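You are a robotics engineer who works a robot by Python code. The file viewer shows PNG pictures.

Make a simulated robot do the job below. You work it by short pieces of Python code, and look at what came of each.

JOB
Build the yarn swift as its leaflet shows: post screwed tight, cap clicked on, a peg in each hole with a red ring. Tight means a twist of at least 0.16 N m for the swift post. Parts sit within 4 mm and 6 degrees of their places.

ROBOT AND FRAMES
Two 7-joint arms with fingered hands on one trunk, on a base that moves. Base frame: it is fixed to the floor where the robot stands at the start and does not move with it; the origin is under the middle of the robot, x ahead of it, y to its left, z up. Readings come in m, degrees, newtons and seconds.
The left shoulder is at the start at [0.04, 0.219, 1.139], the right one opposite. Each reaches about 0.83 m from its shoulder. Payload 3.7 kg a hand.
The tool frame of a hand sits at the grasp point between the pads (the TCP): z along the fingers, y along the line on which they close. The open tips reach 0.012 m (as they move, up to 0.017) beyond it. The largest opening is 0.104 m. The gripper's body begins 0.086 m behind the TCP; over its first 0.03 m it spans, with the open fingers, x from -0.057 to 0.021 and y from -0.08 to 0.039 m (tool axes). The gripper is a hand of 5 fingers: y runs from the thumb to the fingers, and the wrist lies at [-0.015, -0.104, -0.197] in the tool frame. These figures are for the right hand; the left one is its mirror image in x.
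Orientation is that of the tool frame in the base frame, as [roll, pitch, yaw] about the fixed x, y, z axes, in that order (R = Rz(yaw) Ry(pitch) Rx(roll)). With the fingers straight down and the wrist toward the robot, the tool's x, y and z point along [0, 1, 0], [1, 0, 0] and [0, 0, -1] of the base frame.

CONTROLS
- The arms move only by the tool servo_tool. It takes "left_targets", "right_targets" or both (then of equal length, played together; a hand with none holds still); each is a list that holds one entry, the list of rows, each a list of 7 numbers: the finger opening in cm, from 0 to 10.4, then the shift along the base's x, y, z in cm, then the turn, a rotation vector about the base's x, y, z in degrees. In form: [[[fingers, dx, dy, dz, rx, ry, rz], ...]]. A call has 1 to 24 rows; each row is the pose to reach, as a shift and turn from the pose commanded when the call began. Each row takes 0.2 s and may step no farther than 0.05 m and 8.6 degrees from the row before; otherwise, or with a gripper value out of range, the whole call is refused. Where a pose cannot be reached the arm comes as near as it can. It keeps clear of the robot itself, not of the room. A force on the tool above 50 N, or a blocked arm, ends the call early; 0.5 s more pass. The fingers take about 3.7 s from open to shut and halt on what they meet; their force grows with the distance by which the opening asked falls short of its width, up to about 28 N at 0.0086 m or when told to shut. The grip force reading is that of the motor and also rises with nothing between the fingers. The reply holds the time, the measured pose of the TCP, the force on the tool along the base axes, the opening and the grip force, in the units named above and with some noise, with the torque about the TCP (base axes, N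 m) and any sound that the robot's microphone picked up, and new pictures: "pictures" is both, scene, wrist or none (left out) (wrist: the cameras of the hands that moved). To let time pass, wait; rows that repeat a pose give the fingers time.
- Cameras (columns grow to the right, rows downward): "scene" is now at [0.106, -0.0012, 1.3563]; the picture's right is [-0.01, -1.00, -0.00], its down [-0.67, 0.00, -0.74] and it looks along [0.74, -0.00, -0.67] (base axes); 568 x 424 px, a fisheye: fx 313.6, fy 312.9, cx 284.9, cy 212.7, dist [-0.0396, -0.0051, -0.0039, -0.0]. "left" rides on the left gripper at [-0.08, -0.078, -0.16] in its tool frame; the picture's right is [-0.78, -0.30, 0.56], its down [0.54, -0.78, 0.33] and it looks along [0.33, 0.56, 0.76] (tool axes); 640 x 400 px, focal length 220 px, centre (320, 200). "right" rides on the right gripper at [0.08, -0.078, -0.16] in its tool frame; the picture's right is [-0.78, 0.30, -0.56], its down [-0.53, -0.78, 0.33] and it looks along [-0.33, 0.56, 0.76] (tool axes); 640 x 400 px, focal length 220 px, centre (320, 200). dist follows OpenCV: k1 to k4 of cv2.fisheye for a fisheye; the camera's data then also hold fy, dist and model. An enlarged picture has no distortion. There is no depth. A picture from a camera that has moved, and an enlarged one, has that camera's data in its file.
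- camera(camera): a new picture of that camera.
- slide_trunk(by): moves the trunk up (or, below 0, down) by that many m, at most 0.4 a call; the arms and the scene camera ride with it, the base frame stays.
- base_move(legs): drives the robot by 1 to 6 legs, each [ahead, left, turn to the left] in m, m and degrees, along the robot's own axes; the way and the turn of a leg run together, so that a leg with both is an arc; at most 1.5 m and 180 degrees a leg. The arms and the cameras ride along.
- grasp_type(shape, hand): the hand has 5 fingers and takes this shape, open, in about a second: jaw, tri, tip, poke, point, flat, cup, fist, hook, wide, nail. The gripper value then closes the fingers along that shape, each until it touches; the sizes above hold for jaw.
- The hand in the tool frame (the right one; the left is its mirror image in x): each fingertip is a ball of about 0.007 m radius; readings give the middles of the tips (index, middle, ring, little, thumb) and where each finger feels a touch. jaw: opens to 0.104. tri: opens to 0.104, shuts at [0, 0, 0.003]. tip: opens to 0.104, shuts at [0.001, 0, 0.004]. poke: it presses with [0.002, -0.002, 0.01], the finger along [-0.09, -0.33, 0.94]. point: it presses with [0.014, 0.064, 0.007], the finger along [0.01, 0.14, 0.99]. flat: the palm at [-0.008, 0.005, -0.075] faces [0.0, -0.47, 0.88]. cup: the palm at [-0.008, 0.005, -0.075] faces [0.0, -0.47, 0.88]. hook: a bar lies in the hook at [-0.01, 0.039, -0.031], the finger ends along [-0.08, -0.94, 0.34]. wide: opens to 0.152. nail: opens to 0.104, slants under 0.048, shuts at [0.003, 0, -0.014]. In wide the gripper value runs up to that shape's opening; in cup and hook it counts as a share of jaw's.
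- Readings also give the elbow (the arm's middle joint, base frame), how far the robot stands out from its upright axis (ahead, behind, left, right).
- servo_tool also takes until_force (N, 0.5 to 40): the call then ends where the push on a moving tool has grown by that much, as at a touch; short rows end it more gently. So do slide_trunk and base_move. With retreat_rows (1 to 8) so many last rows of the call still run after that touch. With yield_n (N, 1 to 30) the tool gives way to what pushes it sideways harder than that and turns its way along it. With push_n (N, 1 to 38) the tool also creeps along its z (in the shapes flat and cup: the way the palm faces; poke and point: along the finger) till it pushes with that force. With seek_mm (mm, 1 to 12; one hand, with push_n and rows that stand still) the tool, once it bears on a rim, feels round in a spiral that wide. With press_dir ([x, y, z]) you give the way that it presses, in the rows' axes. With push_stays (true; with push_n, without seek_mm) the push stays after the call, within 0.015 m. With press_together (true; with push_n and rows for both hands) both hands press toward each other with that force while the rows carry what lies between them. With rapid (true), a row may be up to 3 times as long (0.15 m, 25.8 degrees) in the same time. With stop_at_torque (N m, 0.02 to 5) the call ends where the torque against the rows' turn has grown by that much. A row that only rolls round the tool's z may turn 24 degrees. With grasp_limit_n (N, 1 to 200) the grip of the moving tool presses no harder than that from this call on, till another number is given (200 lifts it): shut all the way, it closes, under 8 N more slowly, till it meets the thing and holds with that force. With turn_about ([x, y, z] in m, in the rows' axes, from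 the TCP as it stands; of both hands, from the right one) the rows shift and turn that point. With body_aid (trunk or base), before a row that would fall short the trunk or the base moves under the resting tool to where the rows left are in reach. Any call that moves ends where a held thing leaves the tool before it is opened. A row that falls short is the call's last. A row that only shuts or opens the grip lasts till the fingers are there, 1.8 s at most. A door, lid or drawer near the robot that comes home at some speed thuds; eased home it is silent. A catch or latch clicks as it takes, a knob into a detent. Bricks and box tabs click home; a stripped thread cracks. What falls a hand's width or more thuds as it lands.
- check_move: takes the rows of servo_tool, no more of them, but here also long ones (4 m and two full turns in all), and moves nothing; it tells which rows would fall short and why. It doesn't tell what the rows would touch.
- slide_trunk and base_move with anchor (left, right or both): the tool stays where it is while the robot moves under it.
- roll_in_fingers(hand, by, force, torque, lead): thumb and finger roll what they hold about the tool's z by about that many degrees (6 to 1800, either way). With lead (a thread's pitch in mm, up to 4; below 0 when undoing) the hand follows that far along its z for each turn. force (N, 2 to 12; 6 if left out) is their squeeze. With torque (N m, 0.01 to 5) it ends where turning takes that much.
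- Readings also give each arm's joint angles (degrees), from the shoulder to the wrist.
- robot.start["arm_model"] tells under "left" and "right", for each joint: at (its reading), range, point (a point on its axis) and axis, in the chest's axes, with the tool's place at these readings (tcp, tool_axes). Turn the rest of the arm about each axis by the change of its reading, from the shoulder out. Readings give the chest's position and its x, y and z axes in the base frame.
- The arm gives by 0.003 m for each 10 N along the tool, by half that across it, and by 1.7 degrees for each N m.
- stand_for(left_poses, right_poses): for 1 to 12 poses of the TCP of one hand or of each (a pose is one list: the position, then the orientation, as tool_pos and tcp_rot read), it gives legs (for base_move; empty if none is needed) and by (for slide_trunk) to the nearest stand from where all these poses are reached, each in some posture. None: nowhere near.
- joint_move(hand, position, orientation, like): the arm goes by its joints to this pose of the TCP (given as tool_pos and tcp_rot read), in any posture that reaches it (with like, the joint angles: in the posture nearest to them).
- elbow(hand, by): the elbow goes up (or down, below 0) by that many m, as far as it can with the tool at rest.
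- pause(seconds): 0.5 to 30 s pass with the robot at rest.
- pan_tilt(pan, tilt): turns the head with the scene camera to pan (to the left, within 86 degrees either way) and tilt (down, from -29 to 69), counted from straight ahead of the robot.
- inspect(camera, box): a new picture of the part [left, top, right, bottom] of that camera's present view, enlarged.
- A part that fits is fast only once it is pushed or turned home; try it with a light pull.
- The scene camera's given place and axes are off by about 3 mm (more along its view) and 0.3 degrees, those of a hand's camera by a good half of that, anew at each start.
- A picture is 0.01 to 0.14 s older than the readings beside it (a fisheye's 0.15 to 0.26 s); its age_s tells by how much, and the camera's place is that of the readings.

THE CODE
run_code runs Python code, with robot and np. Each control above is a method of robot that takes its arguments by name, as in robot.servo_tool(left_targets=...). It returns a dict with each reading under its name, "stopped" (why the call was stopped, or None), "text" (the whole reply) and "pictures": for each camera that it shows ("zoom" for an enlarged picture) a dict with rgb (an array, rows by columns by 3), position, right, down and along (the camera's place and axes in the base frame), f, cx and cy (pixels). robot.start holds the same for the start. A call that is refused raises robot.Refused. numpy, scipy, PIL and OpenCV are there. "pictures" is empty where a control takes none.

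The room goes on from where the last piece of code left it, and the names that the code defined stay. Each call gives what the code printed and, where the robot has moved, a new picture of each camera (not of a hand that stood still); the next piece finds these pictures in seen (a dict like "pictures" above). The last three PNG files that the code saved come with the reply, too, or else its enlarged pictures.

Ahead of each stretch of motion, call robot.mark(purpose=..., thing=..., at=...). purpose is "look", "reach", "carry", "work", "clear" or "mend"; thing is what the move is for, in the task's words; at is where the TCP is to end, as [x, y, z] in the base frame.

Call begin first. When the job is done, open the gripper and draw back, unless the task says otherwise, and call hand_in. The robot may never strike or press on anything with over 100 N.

Request:
begin()

```text
The code runs in /workdir/runs/start0.
time_s: 0.0
left_tool_pos: [0.4771, 0.1811, 1.0679]
left_tcp_rot: [-179.9, 0.0, 90.0]
left_force: [-0.7, -0.5, 0.4]
left_torque: [-0.02, -0.01, 0.0]
left_grip_width: 0.1033
left_gripper_force: 0.0
left_shape: jaw
left_fingertips: [[-0.0066, 0.0577, 0.0026], [0.0104, 0.0596, 0.0052], [0.0276, 0.0598, -0.0005], [0.0429, 0.0575, -0.0192], [-0.0001, -0.0595, 0.0018]]
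left_joint angles: [77.8, 42.2, -47.8, 116.7, 60.2, -107.8, 56.3]
left_elbow: [0.2828, 0.4218, 1.0996]
right_tool_pos: [0.4084, -0.2742, 1.0755]
right_tcp_rot: [-179.8, 0.1, 90.0]
right_force: [-0.1, -1.0, -0.1]
right_torque: [0.01, 0.0, 0.03]
right_grip_width: 0.1036
right_gripper_force: 0.2
right_shape: jaw
right_fingertips: [[0.0058, 0.0579, 0.0029], [-0.0104, 0.0589, 0.0042], [-0.0283, 0.0592, -0.0002], [-0.0439, 0.0567, -0.0185], [-0.0002, -0.0597, 0.0017]]
right_joint angles: [67.5, 61.6, -30.9, 128.2, -107.8, 106.8, -129.7]
right_elbow: [0.1945, -0.4924, 1.0924]
trunk travel left (down, up): [-0.376, 0.096]
robot x, y, heading: [0.0007, 0.0014, 0.2]
stands out: [0.553, 0.359, 0.497, 0.572]
chest position: [0.0014, -0.0007, 1.1381]
chest axes: [[1.0, 0.0, -0.0017], [0.0, 1.0, 0.0005], [0.0017, -0.0005, 1.0]]
head pan, tilt: [-0.3, 41.9]
at 0 s; pictures: scene, right, left
```

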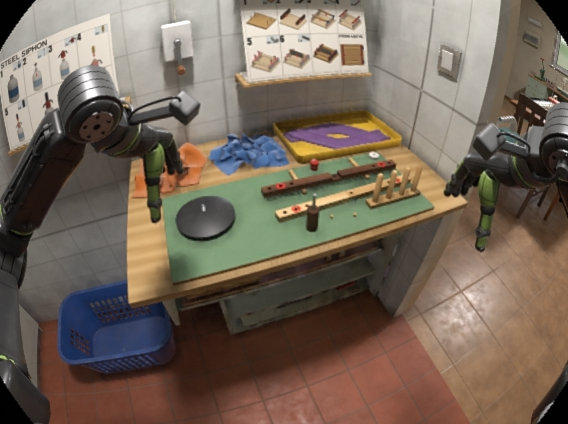

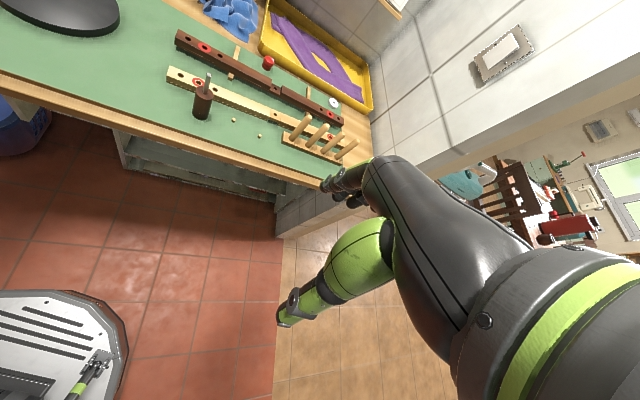

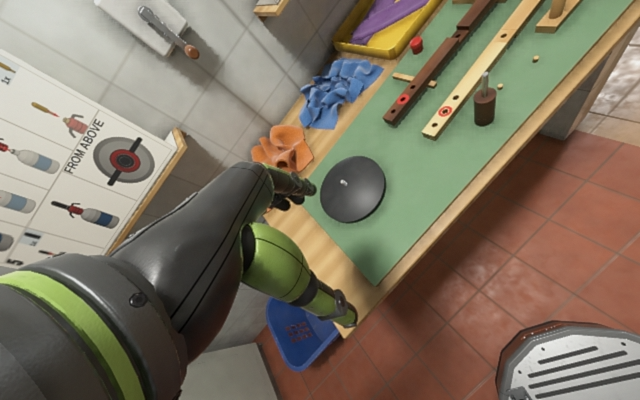

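```python
from PIL import Image
import json
print(robot.start.keys())
print(robot.start['arm_model'])
for k,v in robot.start['pictures'].items():
    print(k,{a:(b if a!='rgb' else b.shape) for a,b in v.items()})
def save(p,name):
    Image.fromarray(p['rgb']).save(name)
r=robot.inspect(camera='scene',box=[230,0,380,100]); save(r['pictures']['zoom'],'a.png'); print(r['text']); print({a:(b if a!='rgb' else b.shape) for a,b in r['pictures']['zoom'].items()})
r=robot.inspect(camera='scene',box=[250,130,440,250]); save(r['pictures']['zoom'],'b.png')
r=robot.inspect(camera='scene',box=[0,10,140,160]); save(r['pictures']['zoom'],'c.png')
```

```text
dict_keys(['stopped', 'text', 'time_s', 'left_tool_pos', 'left_tcp_rot', 'left_force', 'left_torque', 'left_grip_width', 'left_gripper_force', 'left_shape', 'left_fingertips', 'left_joint angles', 'left_elbow', 'right_tool_pos', 'right_tcp_rot', 'right_force', 'right_torque', 'right_grip_width', 'right_gripper_force', 'right_shape', 'right_fingertips', 'right_joint angles', 'right_elbow', 'trunk travel left (down, up)', 'robot x, y, heading', 'stands out', 'chest position', 'chest axes', 'head pan, tilt', 'pictures', 'arm_model'])
{'left': {'at': [77.75, 42.24, -47.78, 116.7, 60.17, -107.82, 56.31], 'range': [[-66.0, 170.0], [-23.0, 147.0], [-147.0, 147.0], [2.0, 144.0], [-164.0, 164.0], [-115.0, 115.0], [-172.0, 172.0]], 'point': [[0.038, 0.1512, 0.0006], [0.038, 0.2197, 0.0006], [0.1069, 0.2836, -0.0143], [0.2802, 0.4219, -0.0379], [0.3209, 0.3549, 0.0171], [0.3679, 0.1972, 0.1293], [0.4011, 0.1972, 0.0854]], 'axis': [[0.0, -1.0, 0.0005], [0.2105, 0.0005, 0.9776], [-0.7237, -0.6722, 0.1561], [0.2858, -0.4978, -0.8188], [-0.236, 0.7916, -0.5636], [-0.6636, -0.555, -0.5016], [-0.6036, 0.0012, 0.7973]], 'slides': [False, False, False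, False, False, False, False], 'tcp': [0.4727, 0.182, -0.0677], 'tool_axes': [[0.0004, 1.0, -0.0012], [1.0, -0.0004, 0.0022], [0.0022, -0.0012, -1.0]]}, 'right': {'at': [67.53, 61.64, -30.92, 128.24, -107.84, 106.82, -129.71], 'range': [[-66.0, 170.0], [-23.0, 147.0], [-147.0, 147.0], [2.0, 144.0], [-164.0, 164.0], [-115.0, 115.0], [-172.0, 172.0]], 'point': [[0.038, -0.1501, 0.0007], [0.038, -0.2186, 0.0008], [0.0799, -0.3023, -0.0164], [0.1923, -0.4929, -0.044], [0.2377, -0.4346, 0.017], [0.3, -0.288, 0.1364], [0.3332, -0.288, 0.0925]], 'axis': [[0.0, -1.0, 0.0005], [-0.3806, -0.0004, -0.9248], [0.4393, -0.8801, -0.1804], [-0.5026, -0.4072, 0.7626], [0.3129, 0.7366, 0.5995], [-0.6132, 0.6387, -0.4647], [0.6037, -0.0004, -0.7972]], 'slides': [False, False, False, False, False, False, False], 'tcp': [0.4049, -0.2731, -0.0606], 'tool_axes': [[0.0001, 1.0, -0.0004], [1.0, -0.0001, 0.0024], [0.0024, -0.0004, -1.0]]}}
scene {'position': array([ 1.0600e-01, -1.2000e-03,  1.3563e+00]), 'right': array([-5.7e-03, -1.0e+00, -5.0e-04]), 'down': array([-0.6688,  0.0042, -0.7434]), 'along': array([ 0.7434, -0.0039, -0.6688]), 'f': 313.6, 'cx': 284.9, 'cy': 212.7, 'fy': 312.9, 'dist': array([-0.0396, -0.0051, -0.0039, -0.    ]), 'model': 'fisheye', 'age_s': 0.203, 'rgb': (424, 568, 3)}
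right {'position': array([ 0.3307, -0.1939,  1.2358]), 'right': array([ 0.297 , -0.7763,  0.556 ]), 'down': array([-0.7773, -0.5347, -0.3314]), 'along': array([ 0.5545, -0.3337, -0.7623]), 'f': 219.8, 'cx': 320.0, 'cy': 200.0, 'age_s': 0.041, 'rgb': (400, 640, 3)}
left {'position': array([0.3996, 0.1009, 1.2285]), 'right': array([-0.2968, -0.7758, -0.5568]), 'down': array([-0.777 ,  0.5352, -0.3314]), 'along': array([ 0.5551,  0.3344, -0.7616]), 'f': 219.8, 'cx': 320.0, 'cy': 200.0, 'age_s': 0.041, 'rgb': (400, 640, 3)}
2.98 times; it has an f, cx and cy of its own
{'position': array([ 1.0600e-01, -1.2000e-03,  1.3563e+00]), 'right': array([-5.7e-03, -1.0e+00, -5.0e-04]), 'down': array([-0.6688,  0.0042, -0.7434]), 'along': array([ 0.7434, -0.0039, -0.6688]), 'f': 934.1, 'cx': 203.4, 'cy': 869.5, 'age_s': 0.203, 'rgb': (568, 568, 3)}
at 0 s; pictures: a.png, b.png, c.png
```

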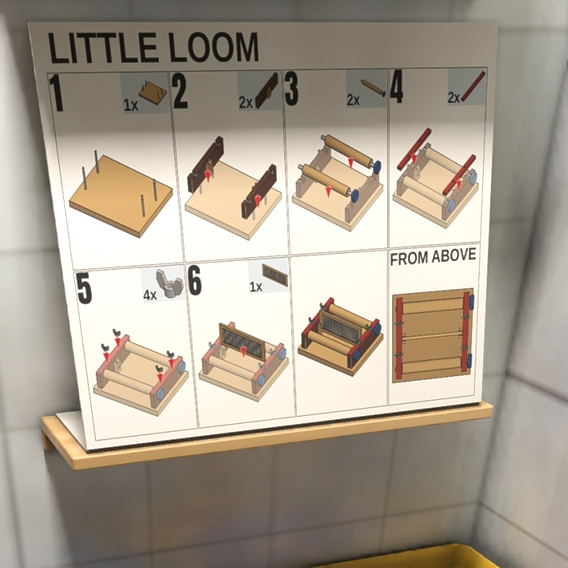

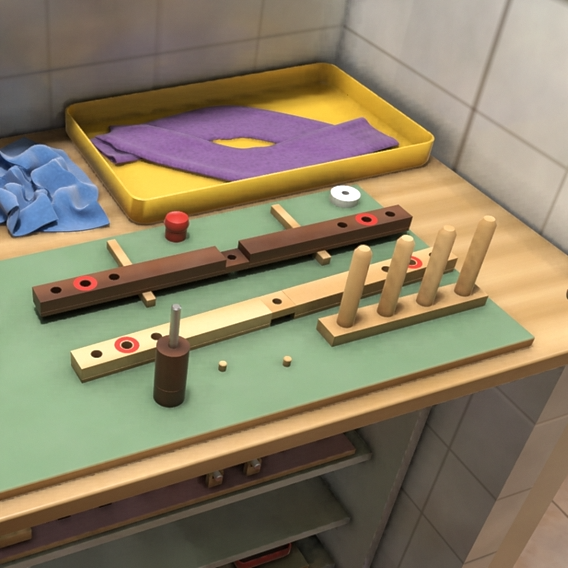

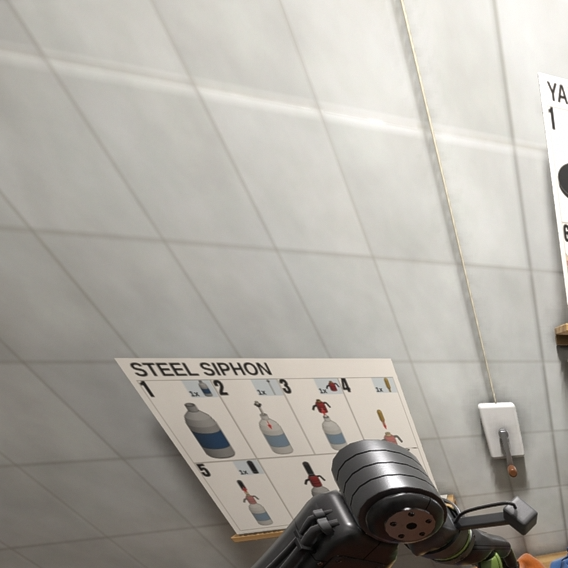

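```python
robot.mark(purpose="look", thing="yarn swift leaflet", at=[0.4771,0.1811,1.0679])
r=robot.pan_tilt(pan=-3,tilt=15)
print(r['text'])
```

```text
time_s: 1.3
left_tool_pos: [0.4772, 0.1808, 1.0679]
left_tcp_rot: [-179.9, 0.0, 90.0]
left_force: [-0.2, -0.3, -0.4]
left_torque: [0.01, 0.0, 0.05]
left_grip_width: 0.1033
left_gripper_force: 0.0
left_shape: jaw
left_fingertips: [[-0.0066, 0.0577, 0.0026], [0.0104, 0.0596, 0.0052], [0.0276, 0.0598, -0.0005], [0.0429, 0.0575, -0.0192], [-0.0001, -0.0595, 0.0018]]
left_joint angles: [77.8, 42.2, -47.8, 116.6, 60.2, -107.9, 56.3]
left_elbow: [0.2828, 0.4218, 1.0996]
right_tool_pos: [0.4086, -0.2737, 1.0754]
right_tcp_rot: [-179.8, 0.0, 90.0]
right_force: [0.2, 0.3, 1.0]
right_torque: [0.01, -0.03, 0.04]
right_grip_width: 0.1036
right_gripper_force: 0.0
right_shape: jaw
right_fingertips: [[0.0058, 0.0579, 0.0029], [-0.0104, 0.0589, 0.0042], [-0.0283, 0.0592, -0.0002], [-0.0439, 0.0567, -0.0185], [-0.0002, -0.0597, 0.0017]]
right_joint angles: [67.6, 61.5, -31.0, 128.2, -107.9, 106.9, -129.6]
right_elbow: [0.1948, -0.4961, 1.0945]
trunk travel left (down, up): [-0.376, 0.096]
robot x, y, heading: [0.0007, 0.0014, 0.2]
stands out: [0.553, 0.359, 0.496, 0.572]
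chest position: [0.0013, -0.0007, 1.1381]
chest axes: [[1.0, 0.0, -0.0017], [0.0, 1.0, 0.0005], [0.0017, -0.0005, 1.0]]
head pan, tilt: [-3.0, 15.1]
at 1 s; pictures: scene
```

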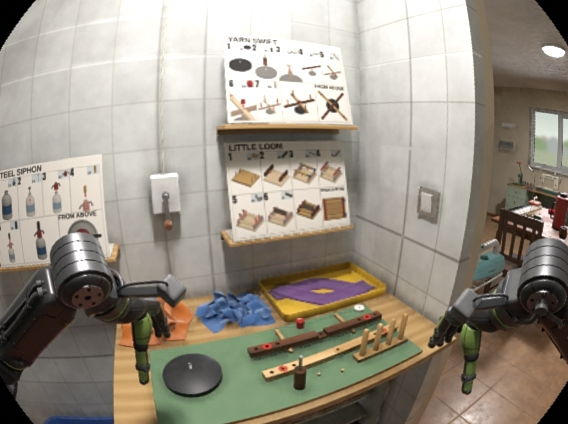

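```python
def zoom(box,name,cam='scene',up=1):
    r=robot.inspect(camera=cam,box=[int(b) for b in box]); p=r['pictures']['zoom']
    im=Image.fromarray(p['rgb'])
    if up!=1: im=im.resize((im.width*up,im.height*up),Image.BICUBIC)
    if name: im.save(name)
    return p
zoom([218,20,358,140],'a.png',up=2)
zoom([220,35,295,110],'b.png',up=2)
zoom([280,45,355,120],'c.png',up=2)
```

```text
at 1 s; pictures: a.png, b.png, c.png
```

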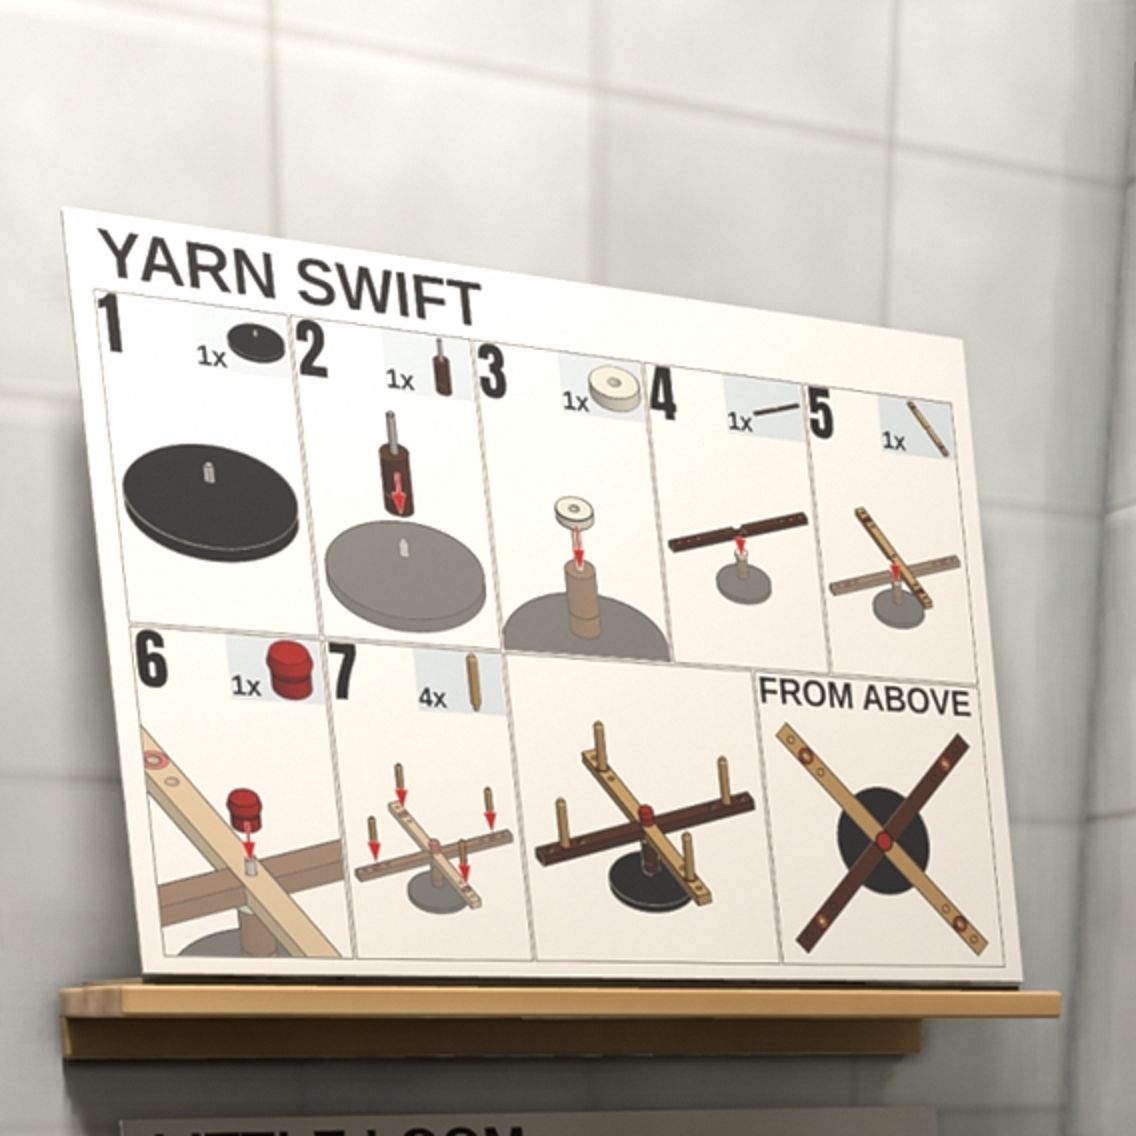

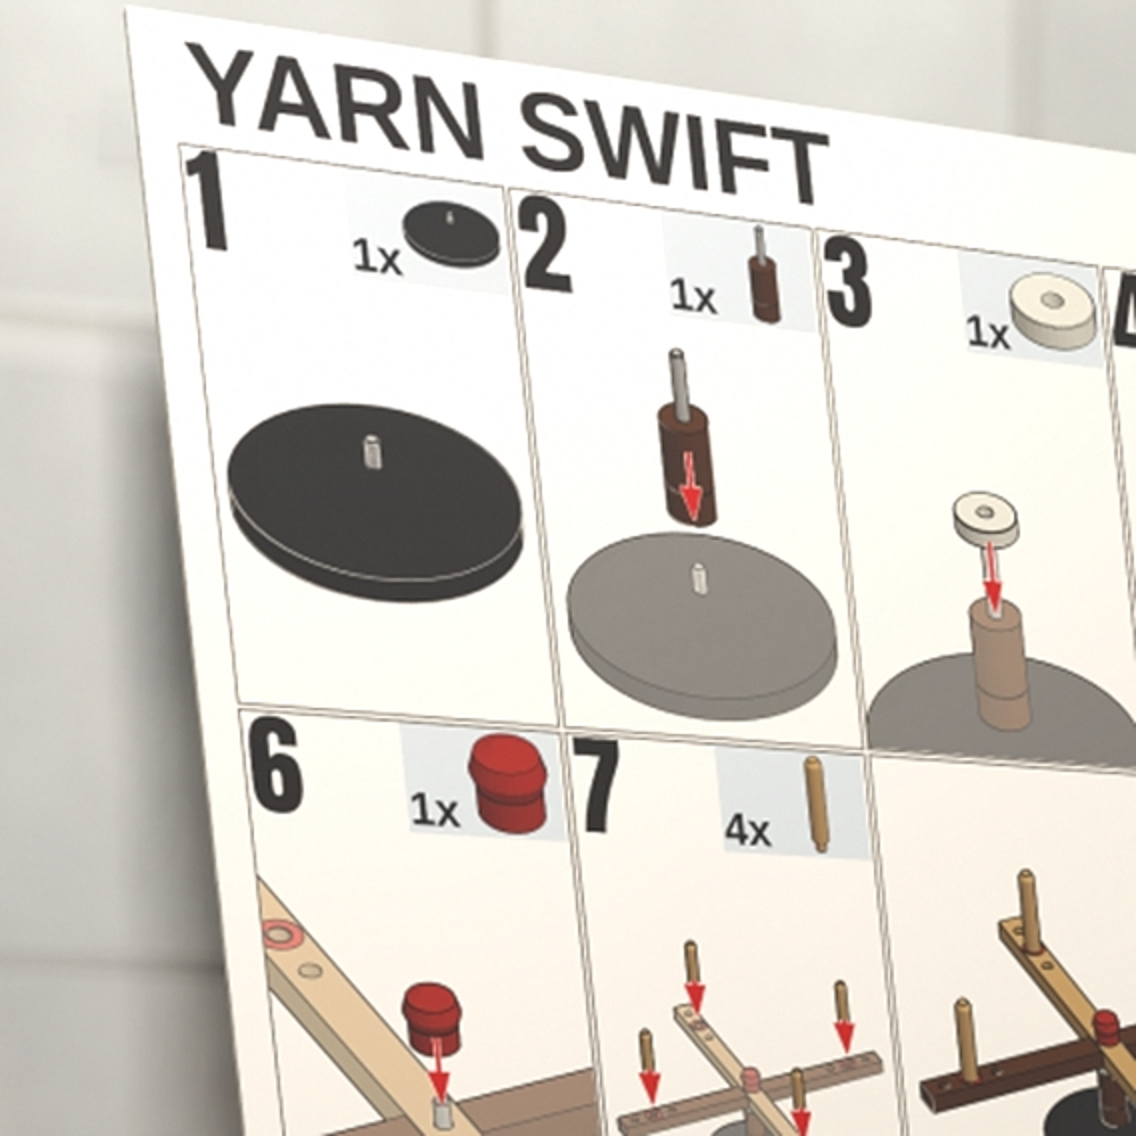

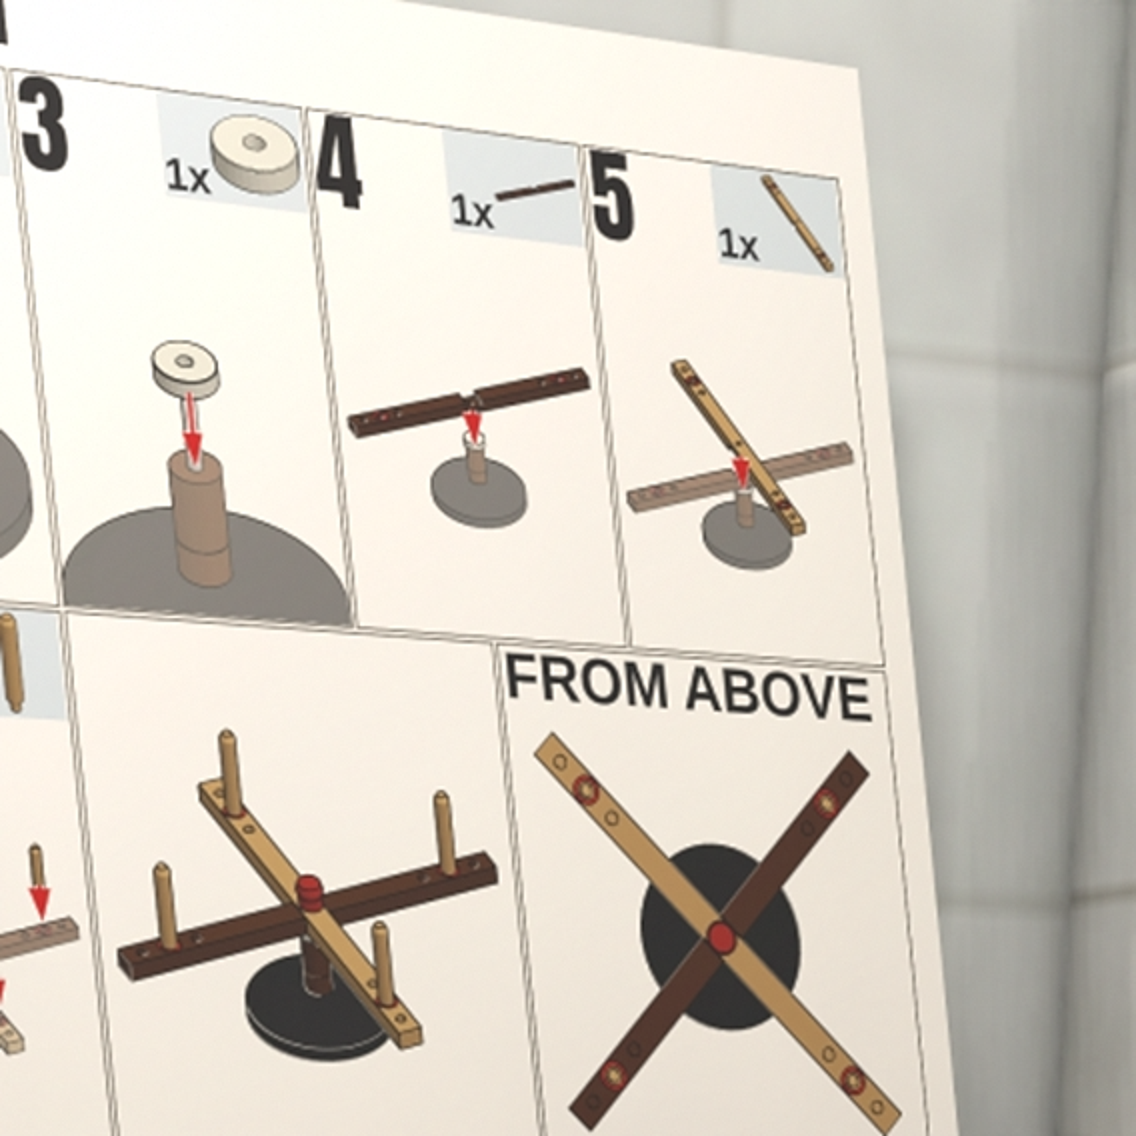

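```python
P={}
P['s0_base']=zoom([155,335,230,410],'a.png',up=2)
P['l0_base']=zoom([300,135,406,241],'b.png',cam='left',up=2)
P['s0_parts']=zoom([240,255,420,424],'c.png',up=2)
for k in P: print(k,P[k]['rgb'].shape,P[k]['f'],P[k]['position'])
```

```text
s0_base (568, 568, 3) 1426.9 [ 0.1156 -0.0057  1.3985]
l0_base (400, 640, 3) 829.5 [0.3999 0.1006 1.2285]
s0_parts (568, 568, 3) 730.2 [ 0.1156 -0.0057  1.3985]
at 1 s; pictures: a.png, b.png, c.png
```

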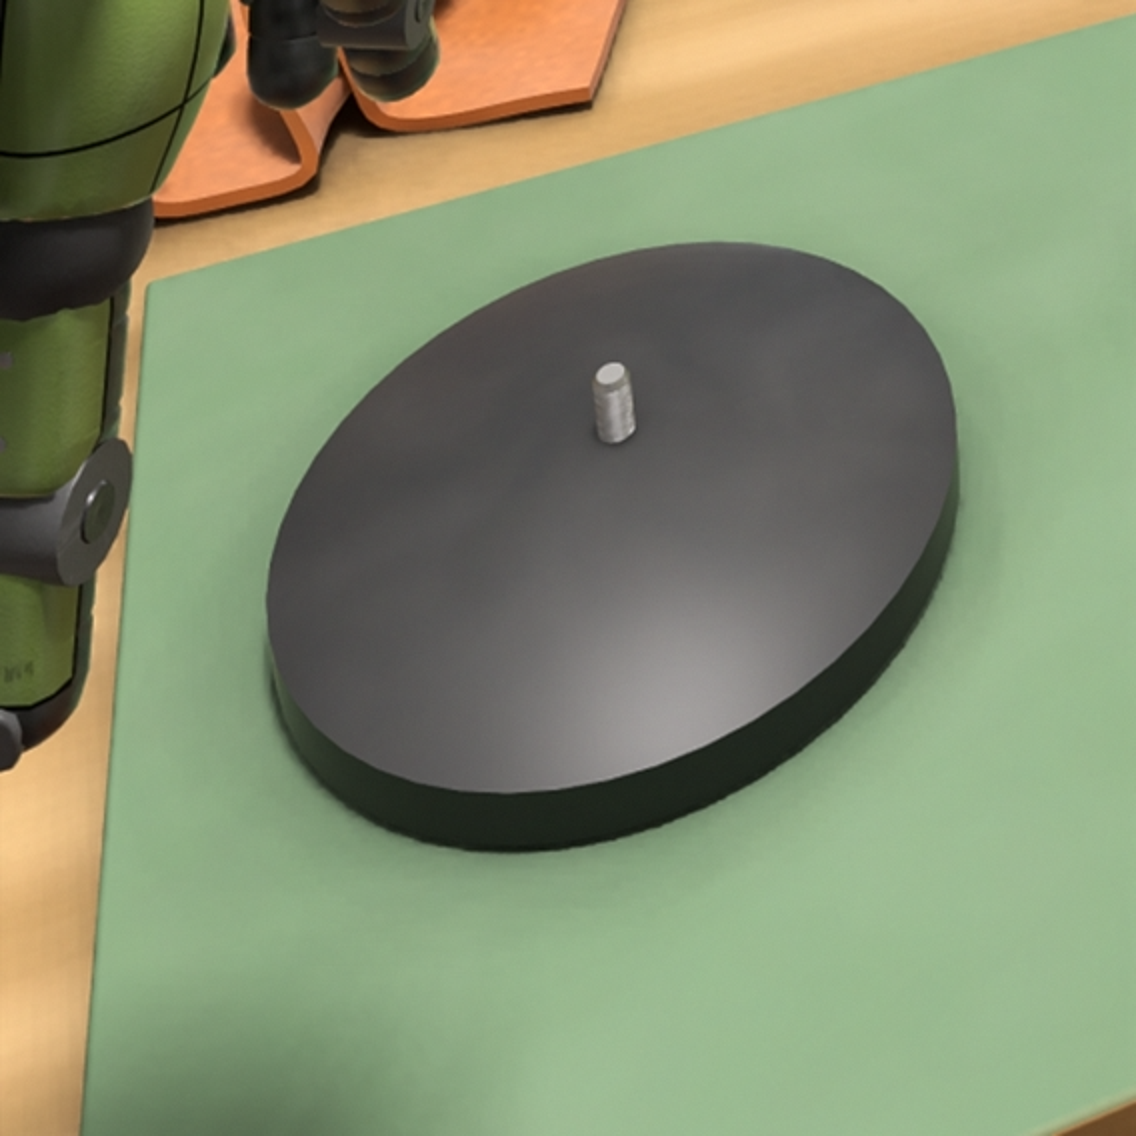

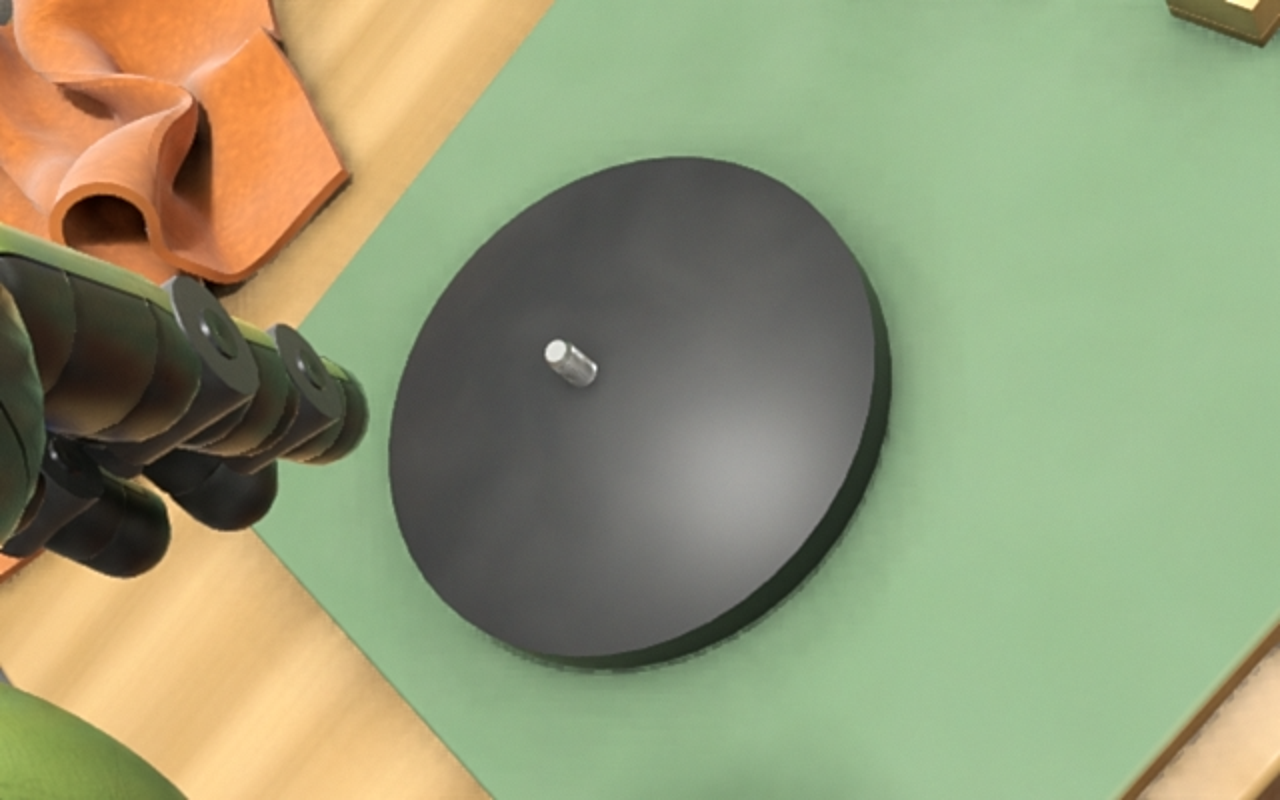

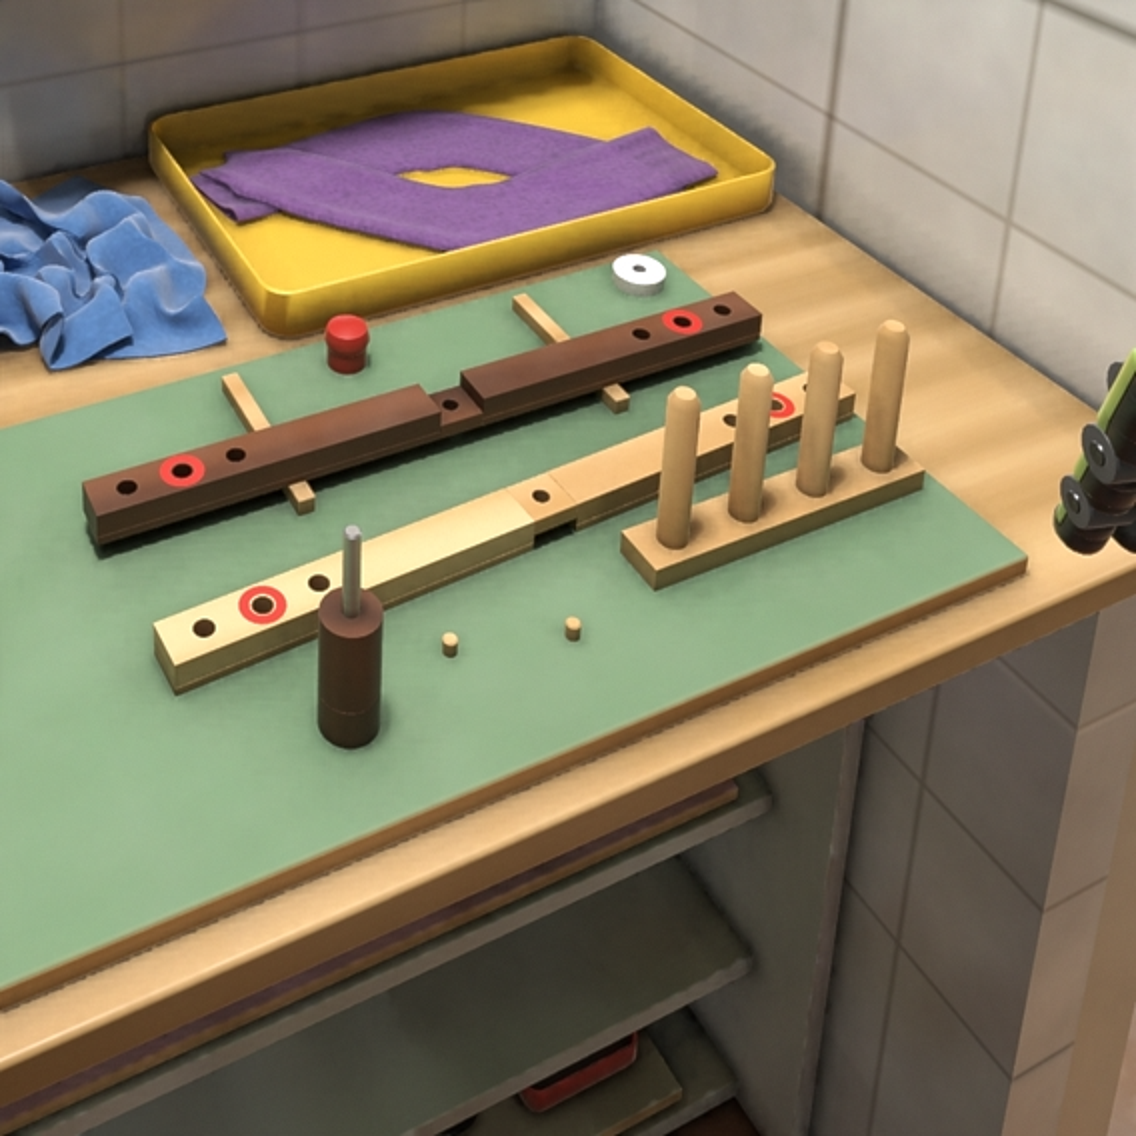

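```python
P['r0_parts']=zoom([160,20,370,180],'a.png',cam='right',up=2)
P['l0_parts']=zoom([370,0,600,145],'b.png',cam='left',up=2)
```

```text
at 1 s; pictures: a.png, b.png
```

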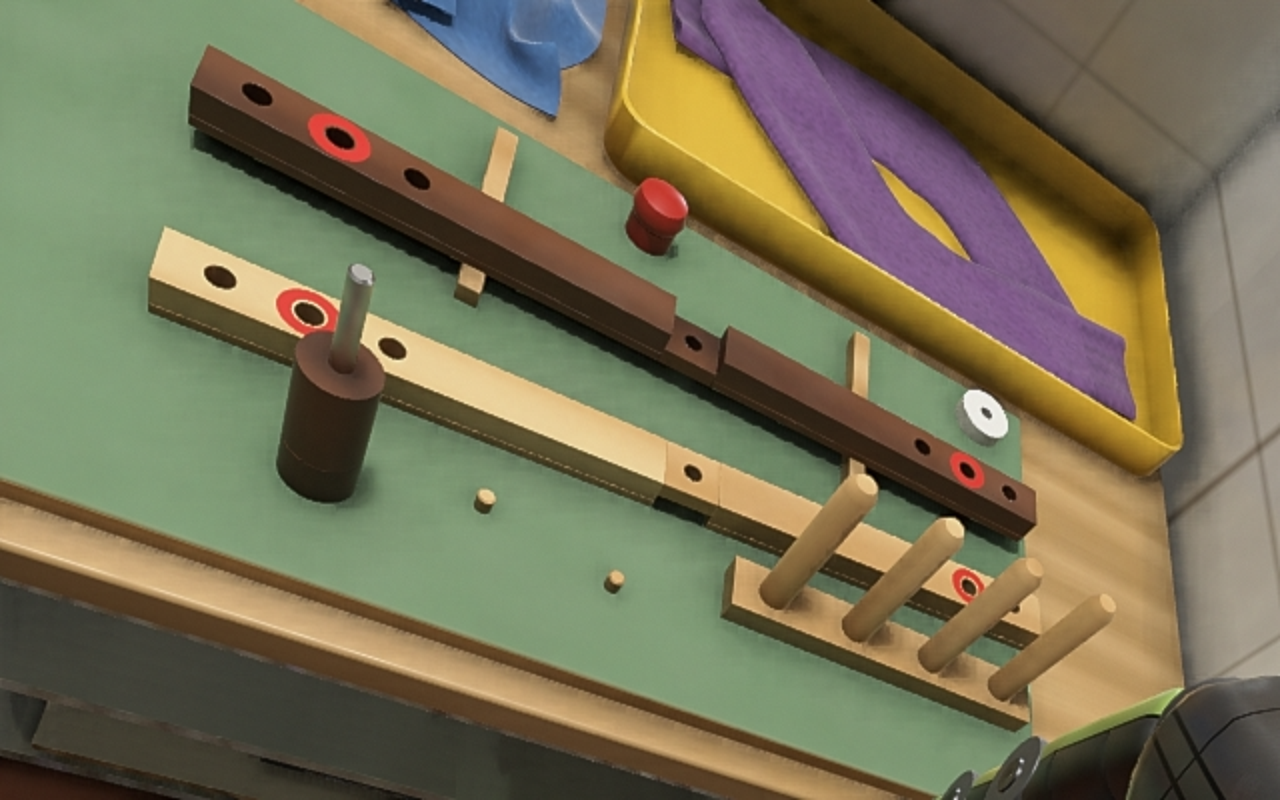

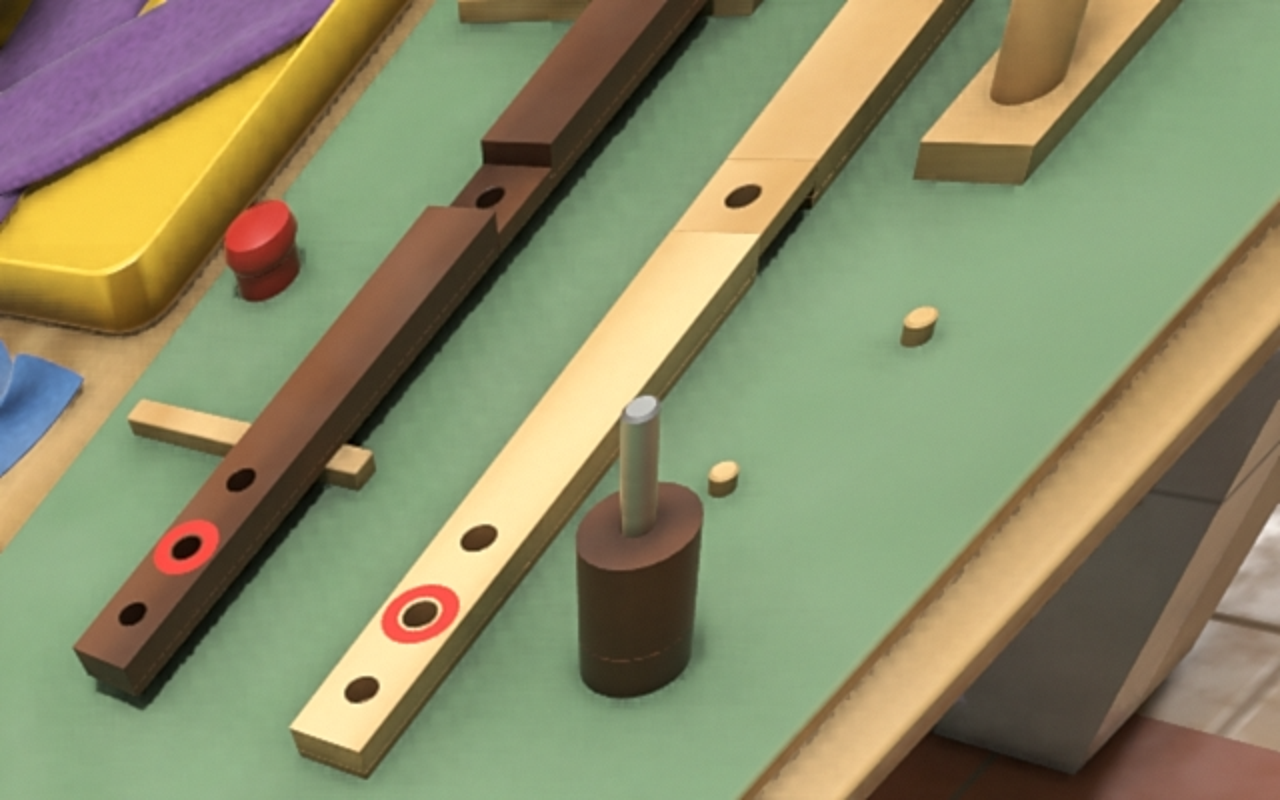

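```python
np.set_printoptions(precision=4,suppress=True,linewidth=150)
def ray(p,u,v,up=1):
    u=u/up; v=v/up
    d=p['along']+p['right']*(u-p['cx'])/p['f']+p['down']*(v-p['cy'])/p.get('fy',p['f'])
    return np.array(p['position']),d/np.linalg.norm(d)
def tri(obs,up=2):
    A=np.zeros((3,3));b=np.zeros(3);rs=[]
    for p,u,v in obs:
        if isinstance(p,str):p=P[p]
        o,d=ray(p,u,v,up);M=np.eye(3)-np.outer(d,d);A+=M;b+=M@o;rs.append((o,M))
    x=np.linalg.solve(A,b)
    return x,np.array([np.linalg.norm(M@(x-o)) for o,M in rs])
def onz(p,u,v,z,up=2):
    if isinstance(p,str):p=P[p]
    o,d=ray(p,u,v,up);return o+d*(z-o[2])/d[2]
def proj(p,X,up=1):
    if isinstance(p,str):p=P[p]
    X=np.asarray(X,float)-p['position']
    x=X@p['right'];y=X@p['down'];z=X@p['along']
    if p.get('model')=='fisheye':
        r=np.hypot(x,y);th=np.arctan2(r,z);k=p['dist'];td=th*(1+k[0]*th**2+k[1]*th**4+k[2]*th**6+k[3]*th**8)
        return np.stack([p['cx']+p['f']*td*x/r,p['cy']+p['fy']*td*y/r],-1)*up
    return np.stack([p['cx']+p['f']*x/z,p['cy']+p['f']*y/z],-1)*up
S,R_,L_='s0_parts','r0_parts','l0_parts'
pts={
'stud_top':[('s0_base',611,373),('l0_base',555,351)],
'stud_bot':[('s0_base',616,431),('l0_base',583,373)],
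'post_top':[(S,352,531),(R_,361,273),(L_,641,407)],
'post_sh':[(S,351,612),(R_,340,365),(L_,639,526)],
'light_c':[(S,541,496),(R_,692,472),(L_,742,196)],
'light_L':[(S,262,605),(R_,308,313),(L_,420,613)],
'light_R':[(S,776,405),(R_,968,585)],
'dark_c':[(S,450,405),(R_,693,343),(L_,490,197)],
'dark_L':[(S,182,470),(R_,339,137),(L_,186,547)],
'dark_R':[(S,682,321),(R_,967,469)],
'cap':[(S,347,326),(R_,661,199),(L_,259,226)],
'washer':[(S,639,268),(R_,986,413)],
'peg1':[(S,684,394),(R_,865,484)],
'peg2':[(S,757,370),(R_,953,527)],
'peg3':[(S,828,347),(R_,1032,567)],
'peg4':[(S,894,326),(R_,1107,603)],
'pin1':[(S,450,639),(R_,485,496),(L_,724,471)],
'pin2':[(S,573,623),(R_,616,578),(L_,921,317)],
'lightcorner_b':[(S,177,694),(R_,149,310),(L_,366,778)],
'lightcorner_t':[(S,174,667),(R_,149,276),(L_,360,753)],
'lightcorner_t2':[(S,153,623),(R_,166,227),(L_,290,728)],
'rack_t':[(S,656,571),(R_,724,594),(L_,1033,146)],
'rack_b':[(S,656,589),(R_,721,616),(L_,1024,183)],
}
W0={}
for k,o in pts.items():
    x,e=tri(o);W0[k]=x;print(k,x,e*1000)
zt=W0['lightcorner_b'][2]
for uv in [(0,990),(1027,558),(660,251)]: print('mat',onz(S,*uv,zt))
for uv in [(0,1075),(1136,568),(790,200),(1090,400),(130,165)]: print('table',onz(S,*uv,zt-0.01))
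```

```text
stud_top [0.6563 0.1917 0.8865] [1.3829 1.3829]
stud_bot [0.6577 0.1922 0.8691] [1.1335 1.1335]
post_top [ 0.6312 -0.0659  0.9342] [2.1946 1.0552 1.286 ]
post_sh [ 0.6309 -0.0659  0.8924] [2.3154 1.1096 1.3853]
light_c [ 0.7451 -0.1777  0.8486] [2.721  1.3668 1.4188]
light_L [ 0.6791 -0.0297  0.8513] [2.211  1.2979 1.2827]
light_R [ 0.7834 -0.3177  0.8698] [0.6039 0.6039]
dark_c [ 0.8169 -0.1427  0.8497] [2.5559 1.2626 1.3405]
dark_L [0.7584 0.0083 0.8616] [2.6171 1.2316 1.5836]
dark_R [ 0.8593 -0.2905  0.87  ] [1.2421 1.2421]
cap [ 0.8786 -0.0902  0.8583] [3.7313 2.1072 1.7246]
washer [ 0.9456 -0.2917  0.8492] [1.8426 1.8426]
peg1 [ 0.7079 -0.2366  0.9374] [0.7518 0.7518]
peg2 [ 0.7224 -0.2779  0.9383] [0.8136 0.8136]
peg3 [ 0.7322 -0.3174  0.9424] [1.1962 1.1962]
peg4 [ 0.752  -0.3608  0.9394] [0.8529 0.8529]
pin1 [ 0.6667 -0.117   0.839 ] [2.5329 1.4127 1.3664]
pin2 [ 0.674  -0.1774  0.8375] [2.5012 1.4266 1.2459]
lightcorner_b [0.648  0.0107 0.8342] [2.6075 1.3049 1.7211]
lightcorner_t [0.6472 0.0111 0.8506] [1.8747 0.7071 1.314 ]
lightcorner_t2 [0.6715 0.0212 0.8507] [2.2109 0.9619 1.4832]
rack_t [ 0.6942 -0.2208  0.8478] [3.9462 2.2506 1.8818]
rack_b [ 0.6985 -0.225   0.8311] [3.1533 1.3745 1.8355]
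mat [0.5252 0.0726 0.8342]
mat [ 0.7078 -0.4206  0.8342]
mat [ 0.9911 -0.3212  0.8342]
table [0.5034 0.0703 0.8242]
table [ 0.7088 -0.4799  0.8242]
table [ 1.0684 -0.4448  0.8242]
table [ 0.8364 -0.5338  0.8242]
table [1.1471 0.0496 0.8242]
at 1 s; pictures: none, as the robot has not moved
```

```python
import cv2
def ray(p,u,v,up=1):
    u=u/up; v=v/up
    if p.get('model')=='fisheye':
        K=np.array([[p['f'],0,p['cx']],[0,p['fy'],p['cy']],[0,0,1]])
        x,y=cv2.fisheye.undistortPoints(np.array([[[u,v]]],float),K,np.array(p['dist'],float))[0,0]
    else: x,y=(u-p['cx'])/p['f'],(v-p['cy'])/p['f']
    d=p['along']+p['right']*x+p['down']*y
    return np.array(p['position']),d/np.linalg.norm(d)
th=np.radians(20.3);U=np.array([np.cos(th),np.sin(th),0]);Wv=np.array([-np.sin(th),np.cos(th),0])
def uw(x): return np.array([x@U,x@Wv,x[2]])
st=robot.start['pictures']
for z in (0.2,0.3,0.4):
    print(z,[onz(st['right'],*uv,z,1)[:2] for uv in [(60,291),(105,302),(128,335),(122,398)]],[onz(st['left'],*uv,z,1)[:2] for uv in [(565,321),(522,327),(498,362),(499,398)]])
print('basket',[uw(onz(st['scene'],*uv,z,1)) for uv,z in [((172,345),0.25),((165,365),0.0),((65,362),0.25),((75,373),0),((172,355),0.15)]])
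print('basket tri',tri([(st['scene'],170,347),(st['left'],297,368)],1))
print('shelf bottom',[uw(onz(st['scene'],*uv,0,1)) for uv in [(231,335),(368,290),(392,320),(415,306)]])
print('wall corner (right cam)',[uw(onz(st['right'],*uv,0,1)) for uv in [(275,238),(283,238),(122,170),(275,205)]])
print('table left corner',uw(onz(st['scene'],130,303,0.824,1)),uw(onz(st['scene'],132,160,0.824,1)))
for k,v in W0.items(): print(k,uw(v))
zoom([0,60,400,310],'a.png',cam='right',up=2)
zoom([240,150,640,400],'b.png',cam='left',up=2)
zoom([330,190,564,424],'c.png',up=2)
```

```text
0.2 [array([0.2518, 0.0477]), array([ 0.2621, -0.068 ]), array([ 0.2006, -0.1825]), array([ 0.0566, -0.2709])] [array([ 0.2659, -0.054 ]), array([0.2826, 0.0522]), array([0.2175, 0.1719]), array([0.1369, 0.2264])]
0.3 [array([0.2594, 0.0244]), array([ 0.2687, -0.0801]), array([ 0.2131, -0.1836]), array([ 0.0831, -0.2634])] [array([ 0.2789, -0.039 ]), array([0.294 , 0.0569]), array([0.2352, 0.165 ]), array([0.1625, 0.2142])]
0.4 [array([0.267, 0.001]), array([ 0.2753, -0.0923]), array([ 0.2257, -0.1847]), array([ 0.1095, -0.256 ])] [array([ 0.2919, -0.0239]), array([0.3054, 0.0617]), array([0.2529, 0.1581]), array([0.188, 0.202])]
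basket [array([0.6808, 0.215 , 0.25  ]), array([0.7136, 0.3273, 0.    ]), array([0.6858, 0.7479, 0.25  ]), array([0.7457, 0.8568, 0.    ]), array([0.6856, 0.2468, 0.15  ])]
basket tri (array([0.3381, 0.2241, 0.9771]), array([0.0928, 0.0928]))
shelf bottom [array([ 0.7876, -0.0235,  0.    ]), array([ 0.7832, -0.7634,  0.    ]), array([ 0.5675, -0.7865,  0.    ]), array([ 0.5818, -0.9491,  0.    ])]
wall corner (right cam) [array([ 0.5663, -0.7934,  0.    ]), array([ 0.5739, -0.8454,  0.    ]), array([ 0.7713, -0.0176,  0.    ]), array([ 0.7765, -0.7727,  0.    ])]
table left corner [0.4997 0.1636 0.824 ] [1.11  0.166 0.824]
stud_top [ 0.682  -0.0479  0.8865]
stud_bot [ 0.6836 -0.0479  0.8691]
post_top [ 0.5692 -0.2808  0.9342]
post_sh [ 0.5689 -0.2807  0.8924]
light_c [ 0.6371 -0.4252  0.8486]
light_L [ 0.6266 -0.2634  0.8513]
light_R [ 0.6245 -0.5698  0.8698]
dark_c [ 0.7167 -0.4173  0.8497]
dark_L [ 0.7142 -0.2553  0.8616]
dark_R [ 0.7051 -0.5706  0.87  ]
cap [ 0.7928 -0.3894  0.8583]
washer [ 0.7857 -0.6017  0.8492]
peg1 [ 0.5818 -0.4675  0.9374]
peg2 [ 0.5812 -0.5112  0.9383]
peg3 [ 0.5766 -0.5517  0.9424]
peg4 [ 0.5801 -0.5992  0.9394]
pin1 [ 0.5847 -0.341   0.839 ]
pin2 [ 0.5706 -0.4002  0.8375]
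lightcorner_b [ 0.6115 -0.2148  0.8342]
lightcorner_t [ 0.6109 -0.2141  0.8506]
lightcorner_t2 [ 0.6371 -0.2131  0.8507]
rack_t [ 0.5745 -0.4479  0.8478]
rack_b [ 0.5771 -0.4534  0.8311]
at 1 s; pictures: a.png, b.png, c.png
```

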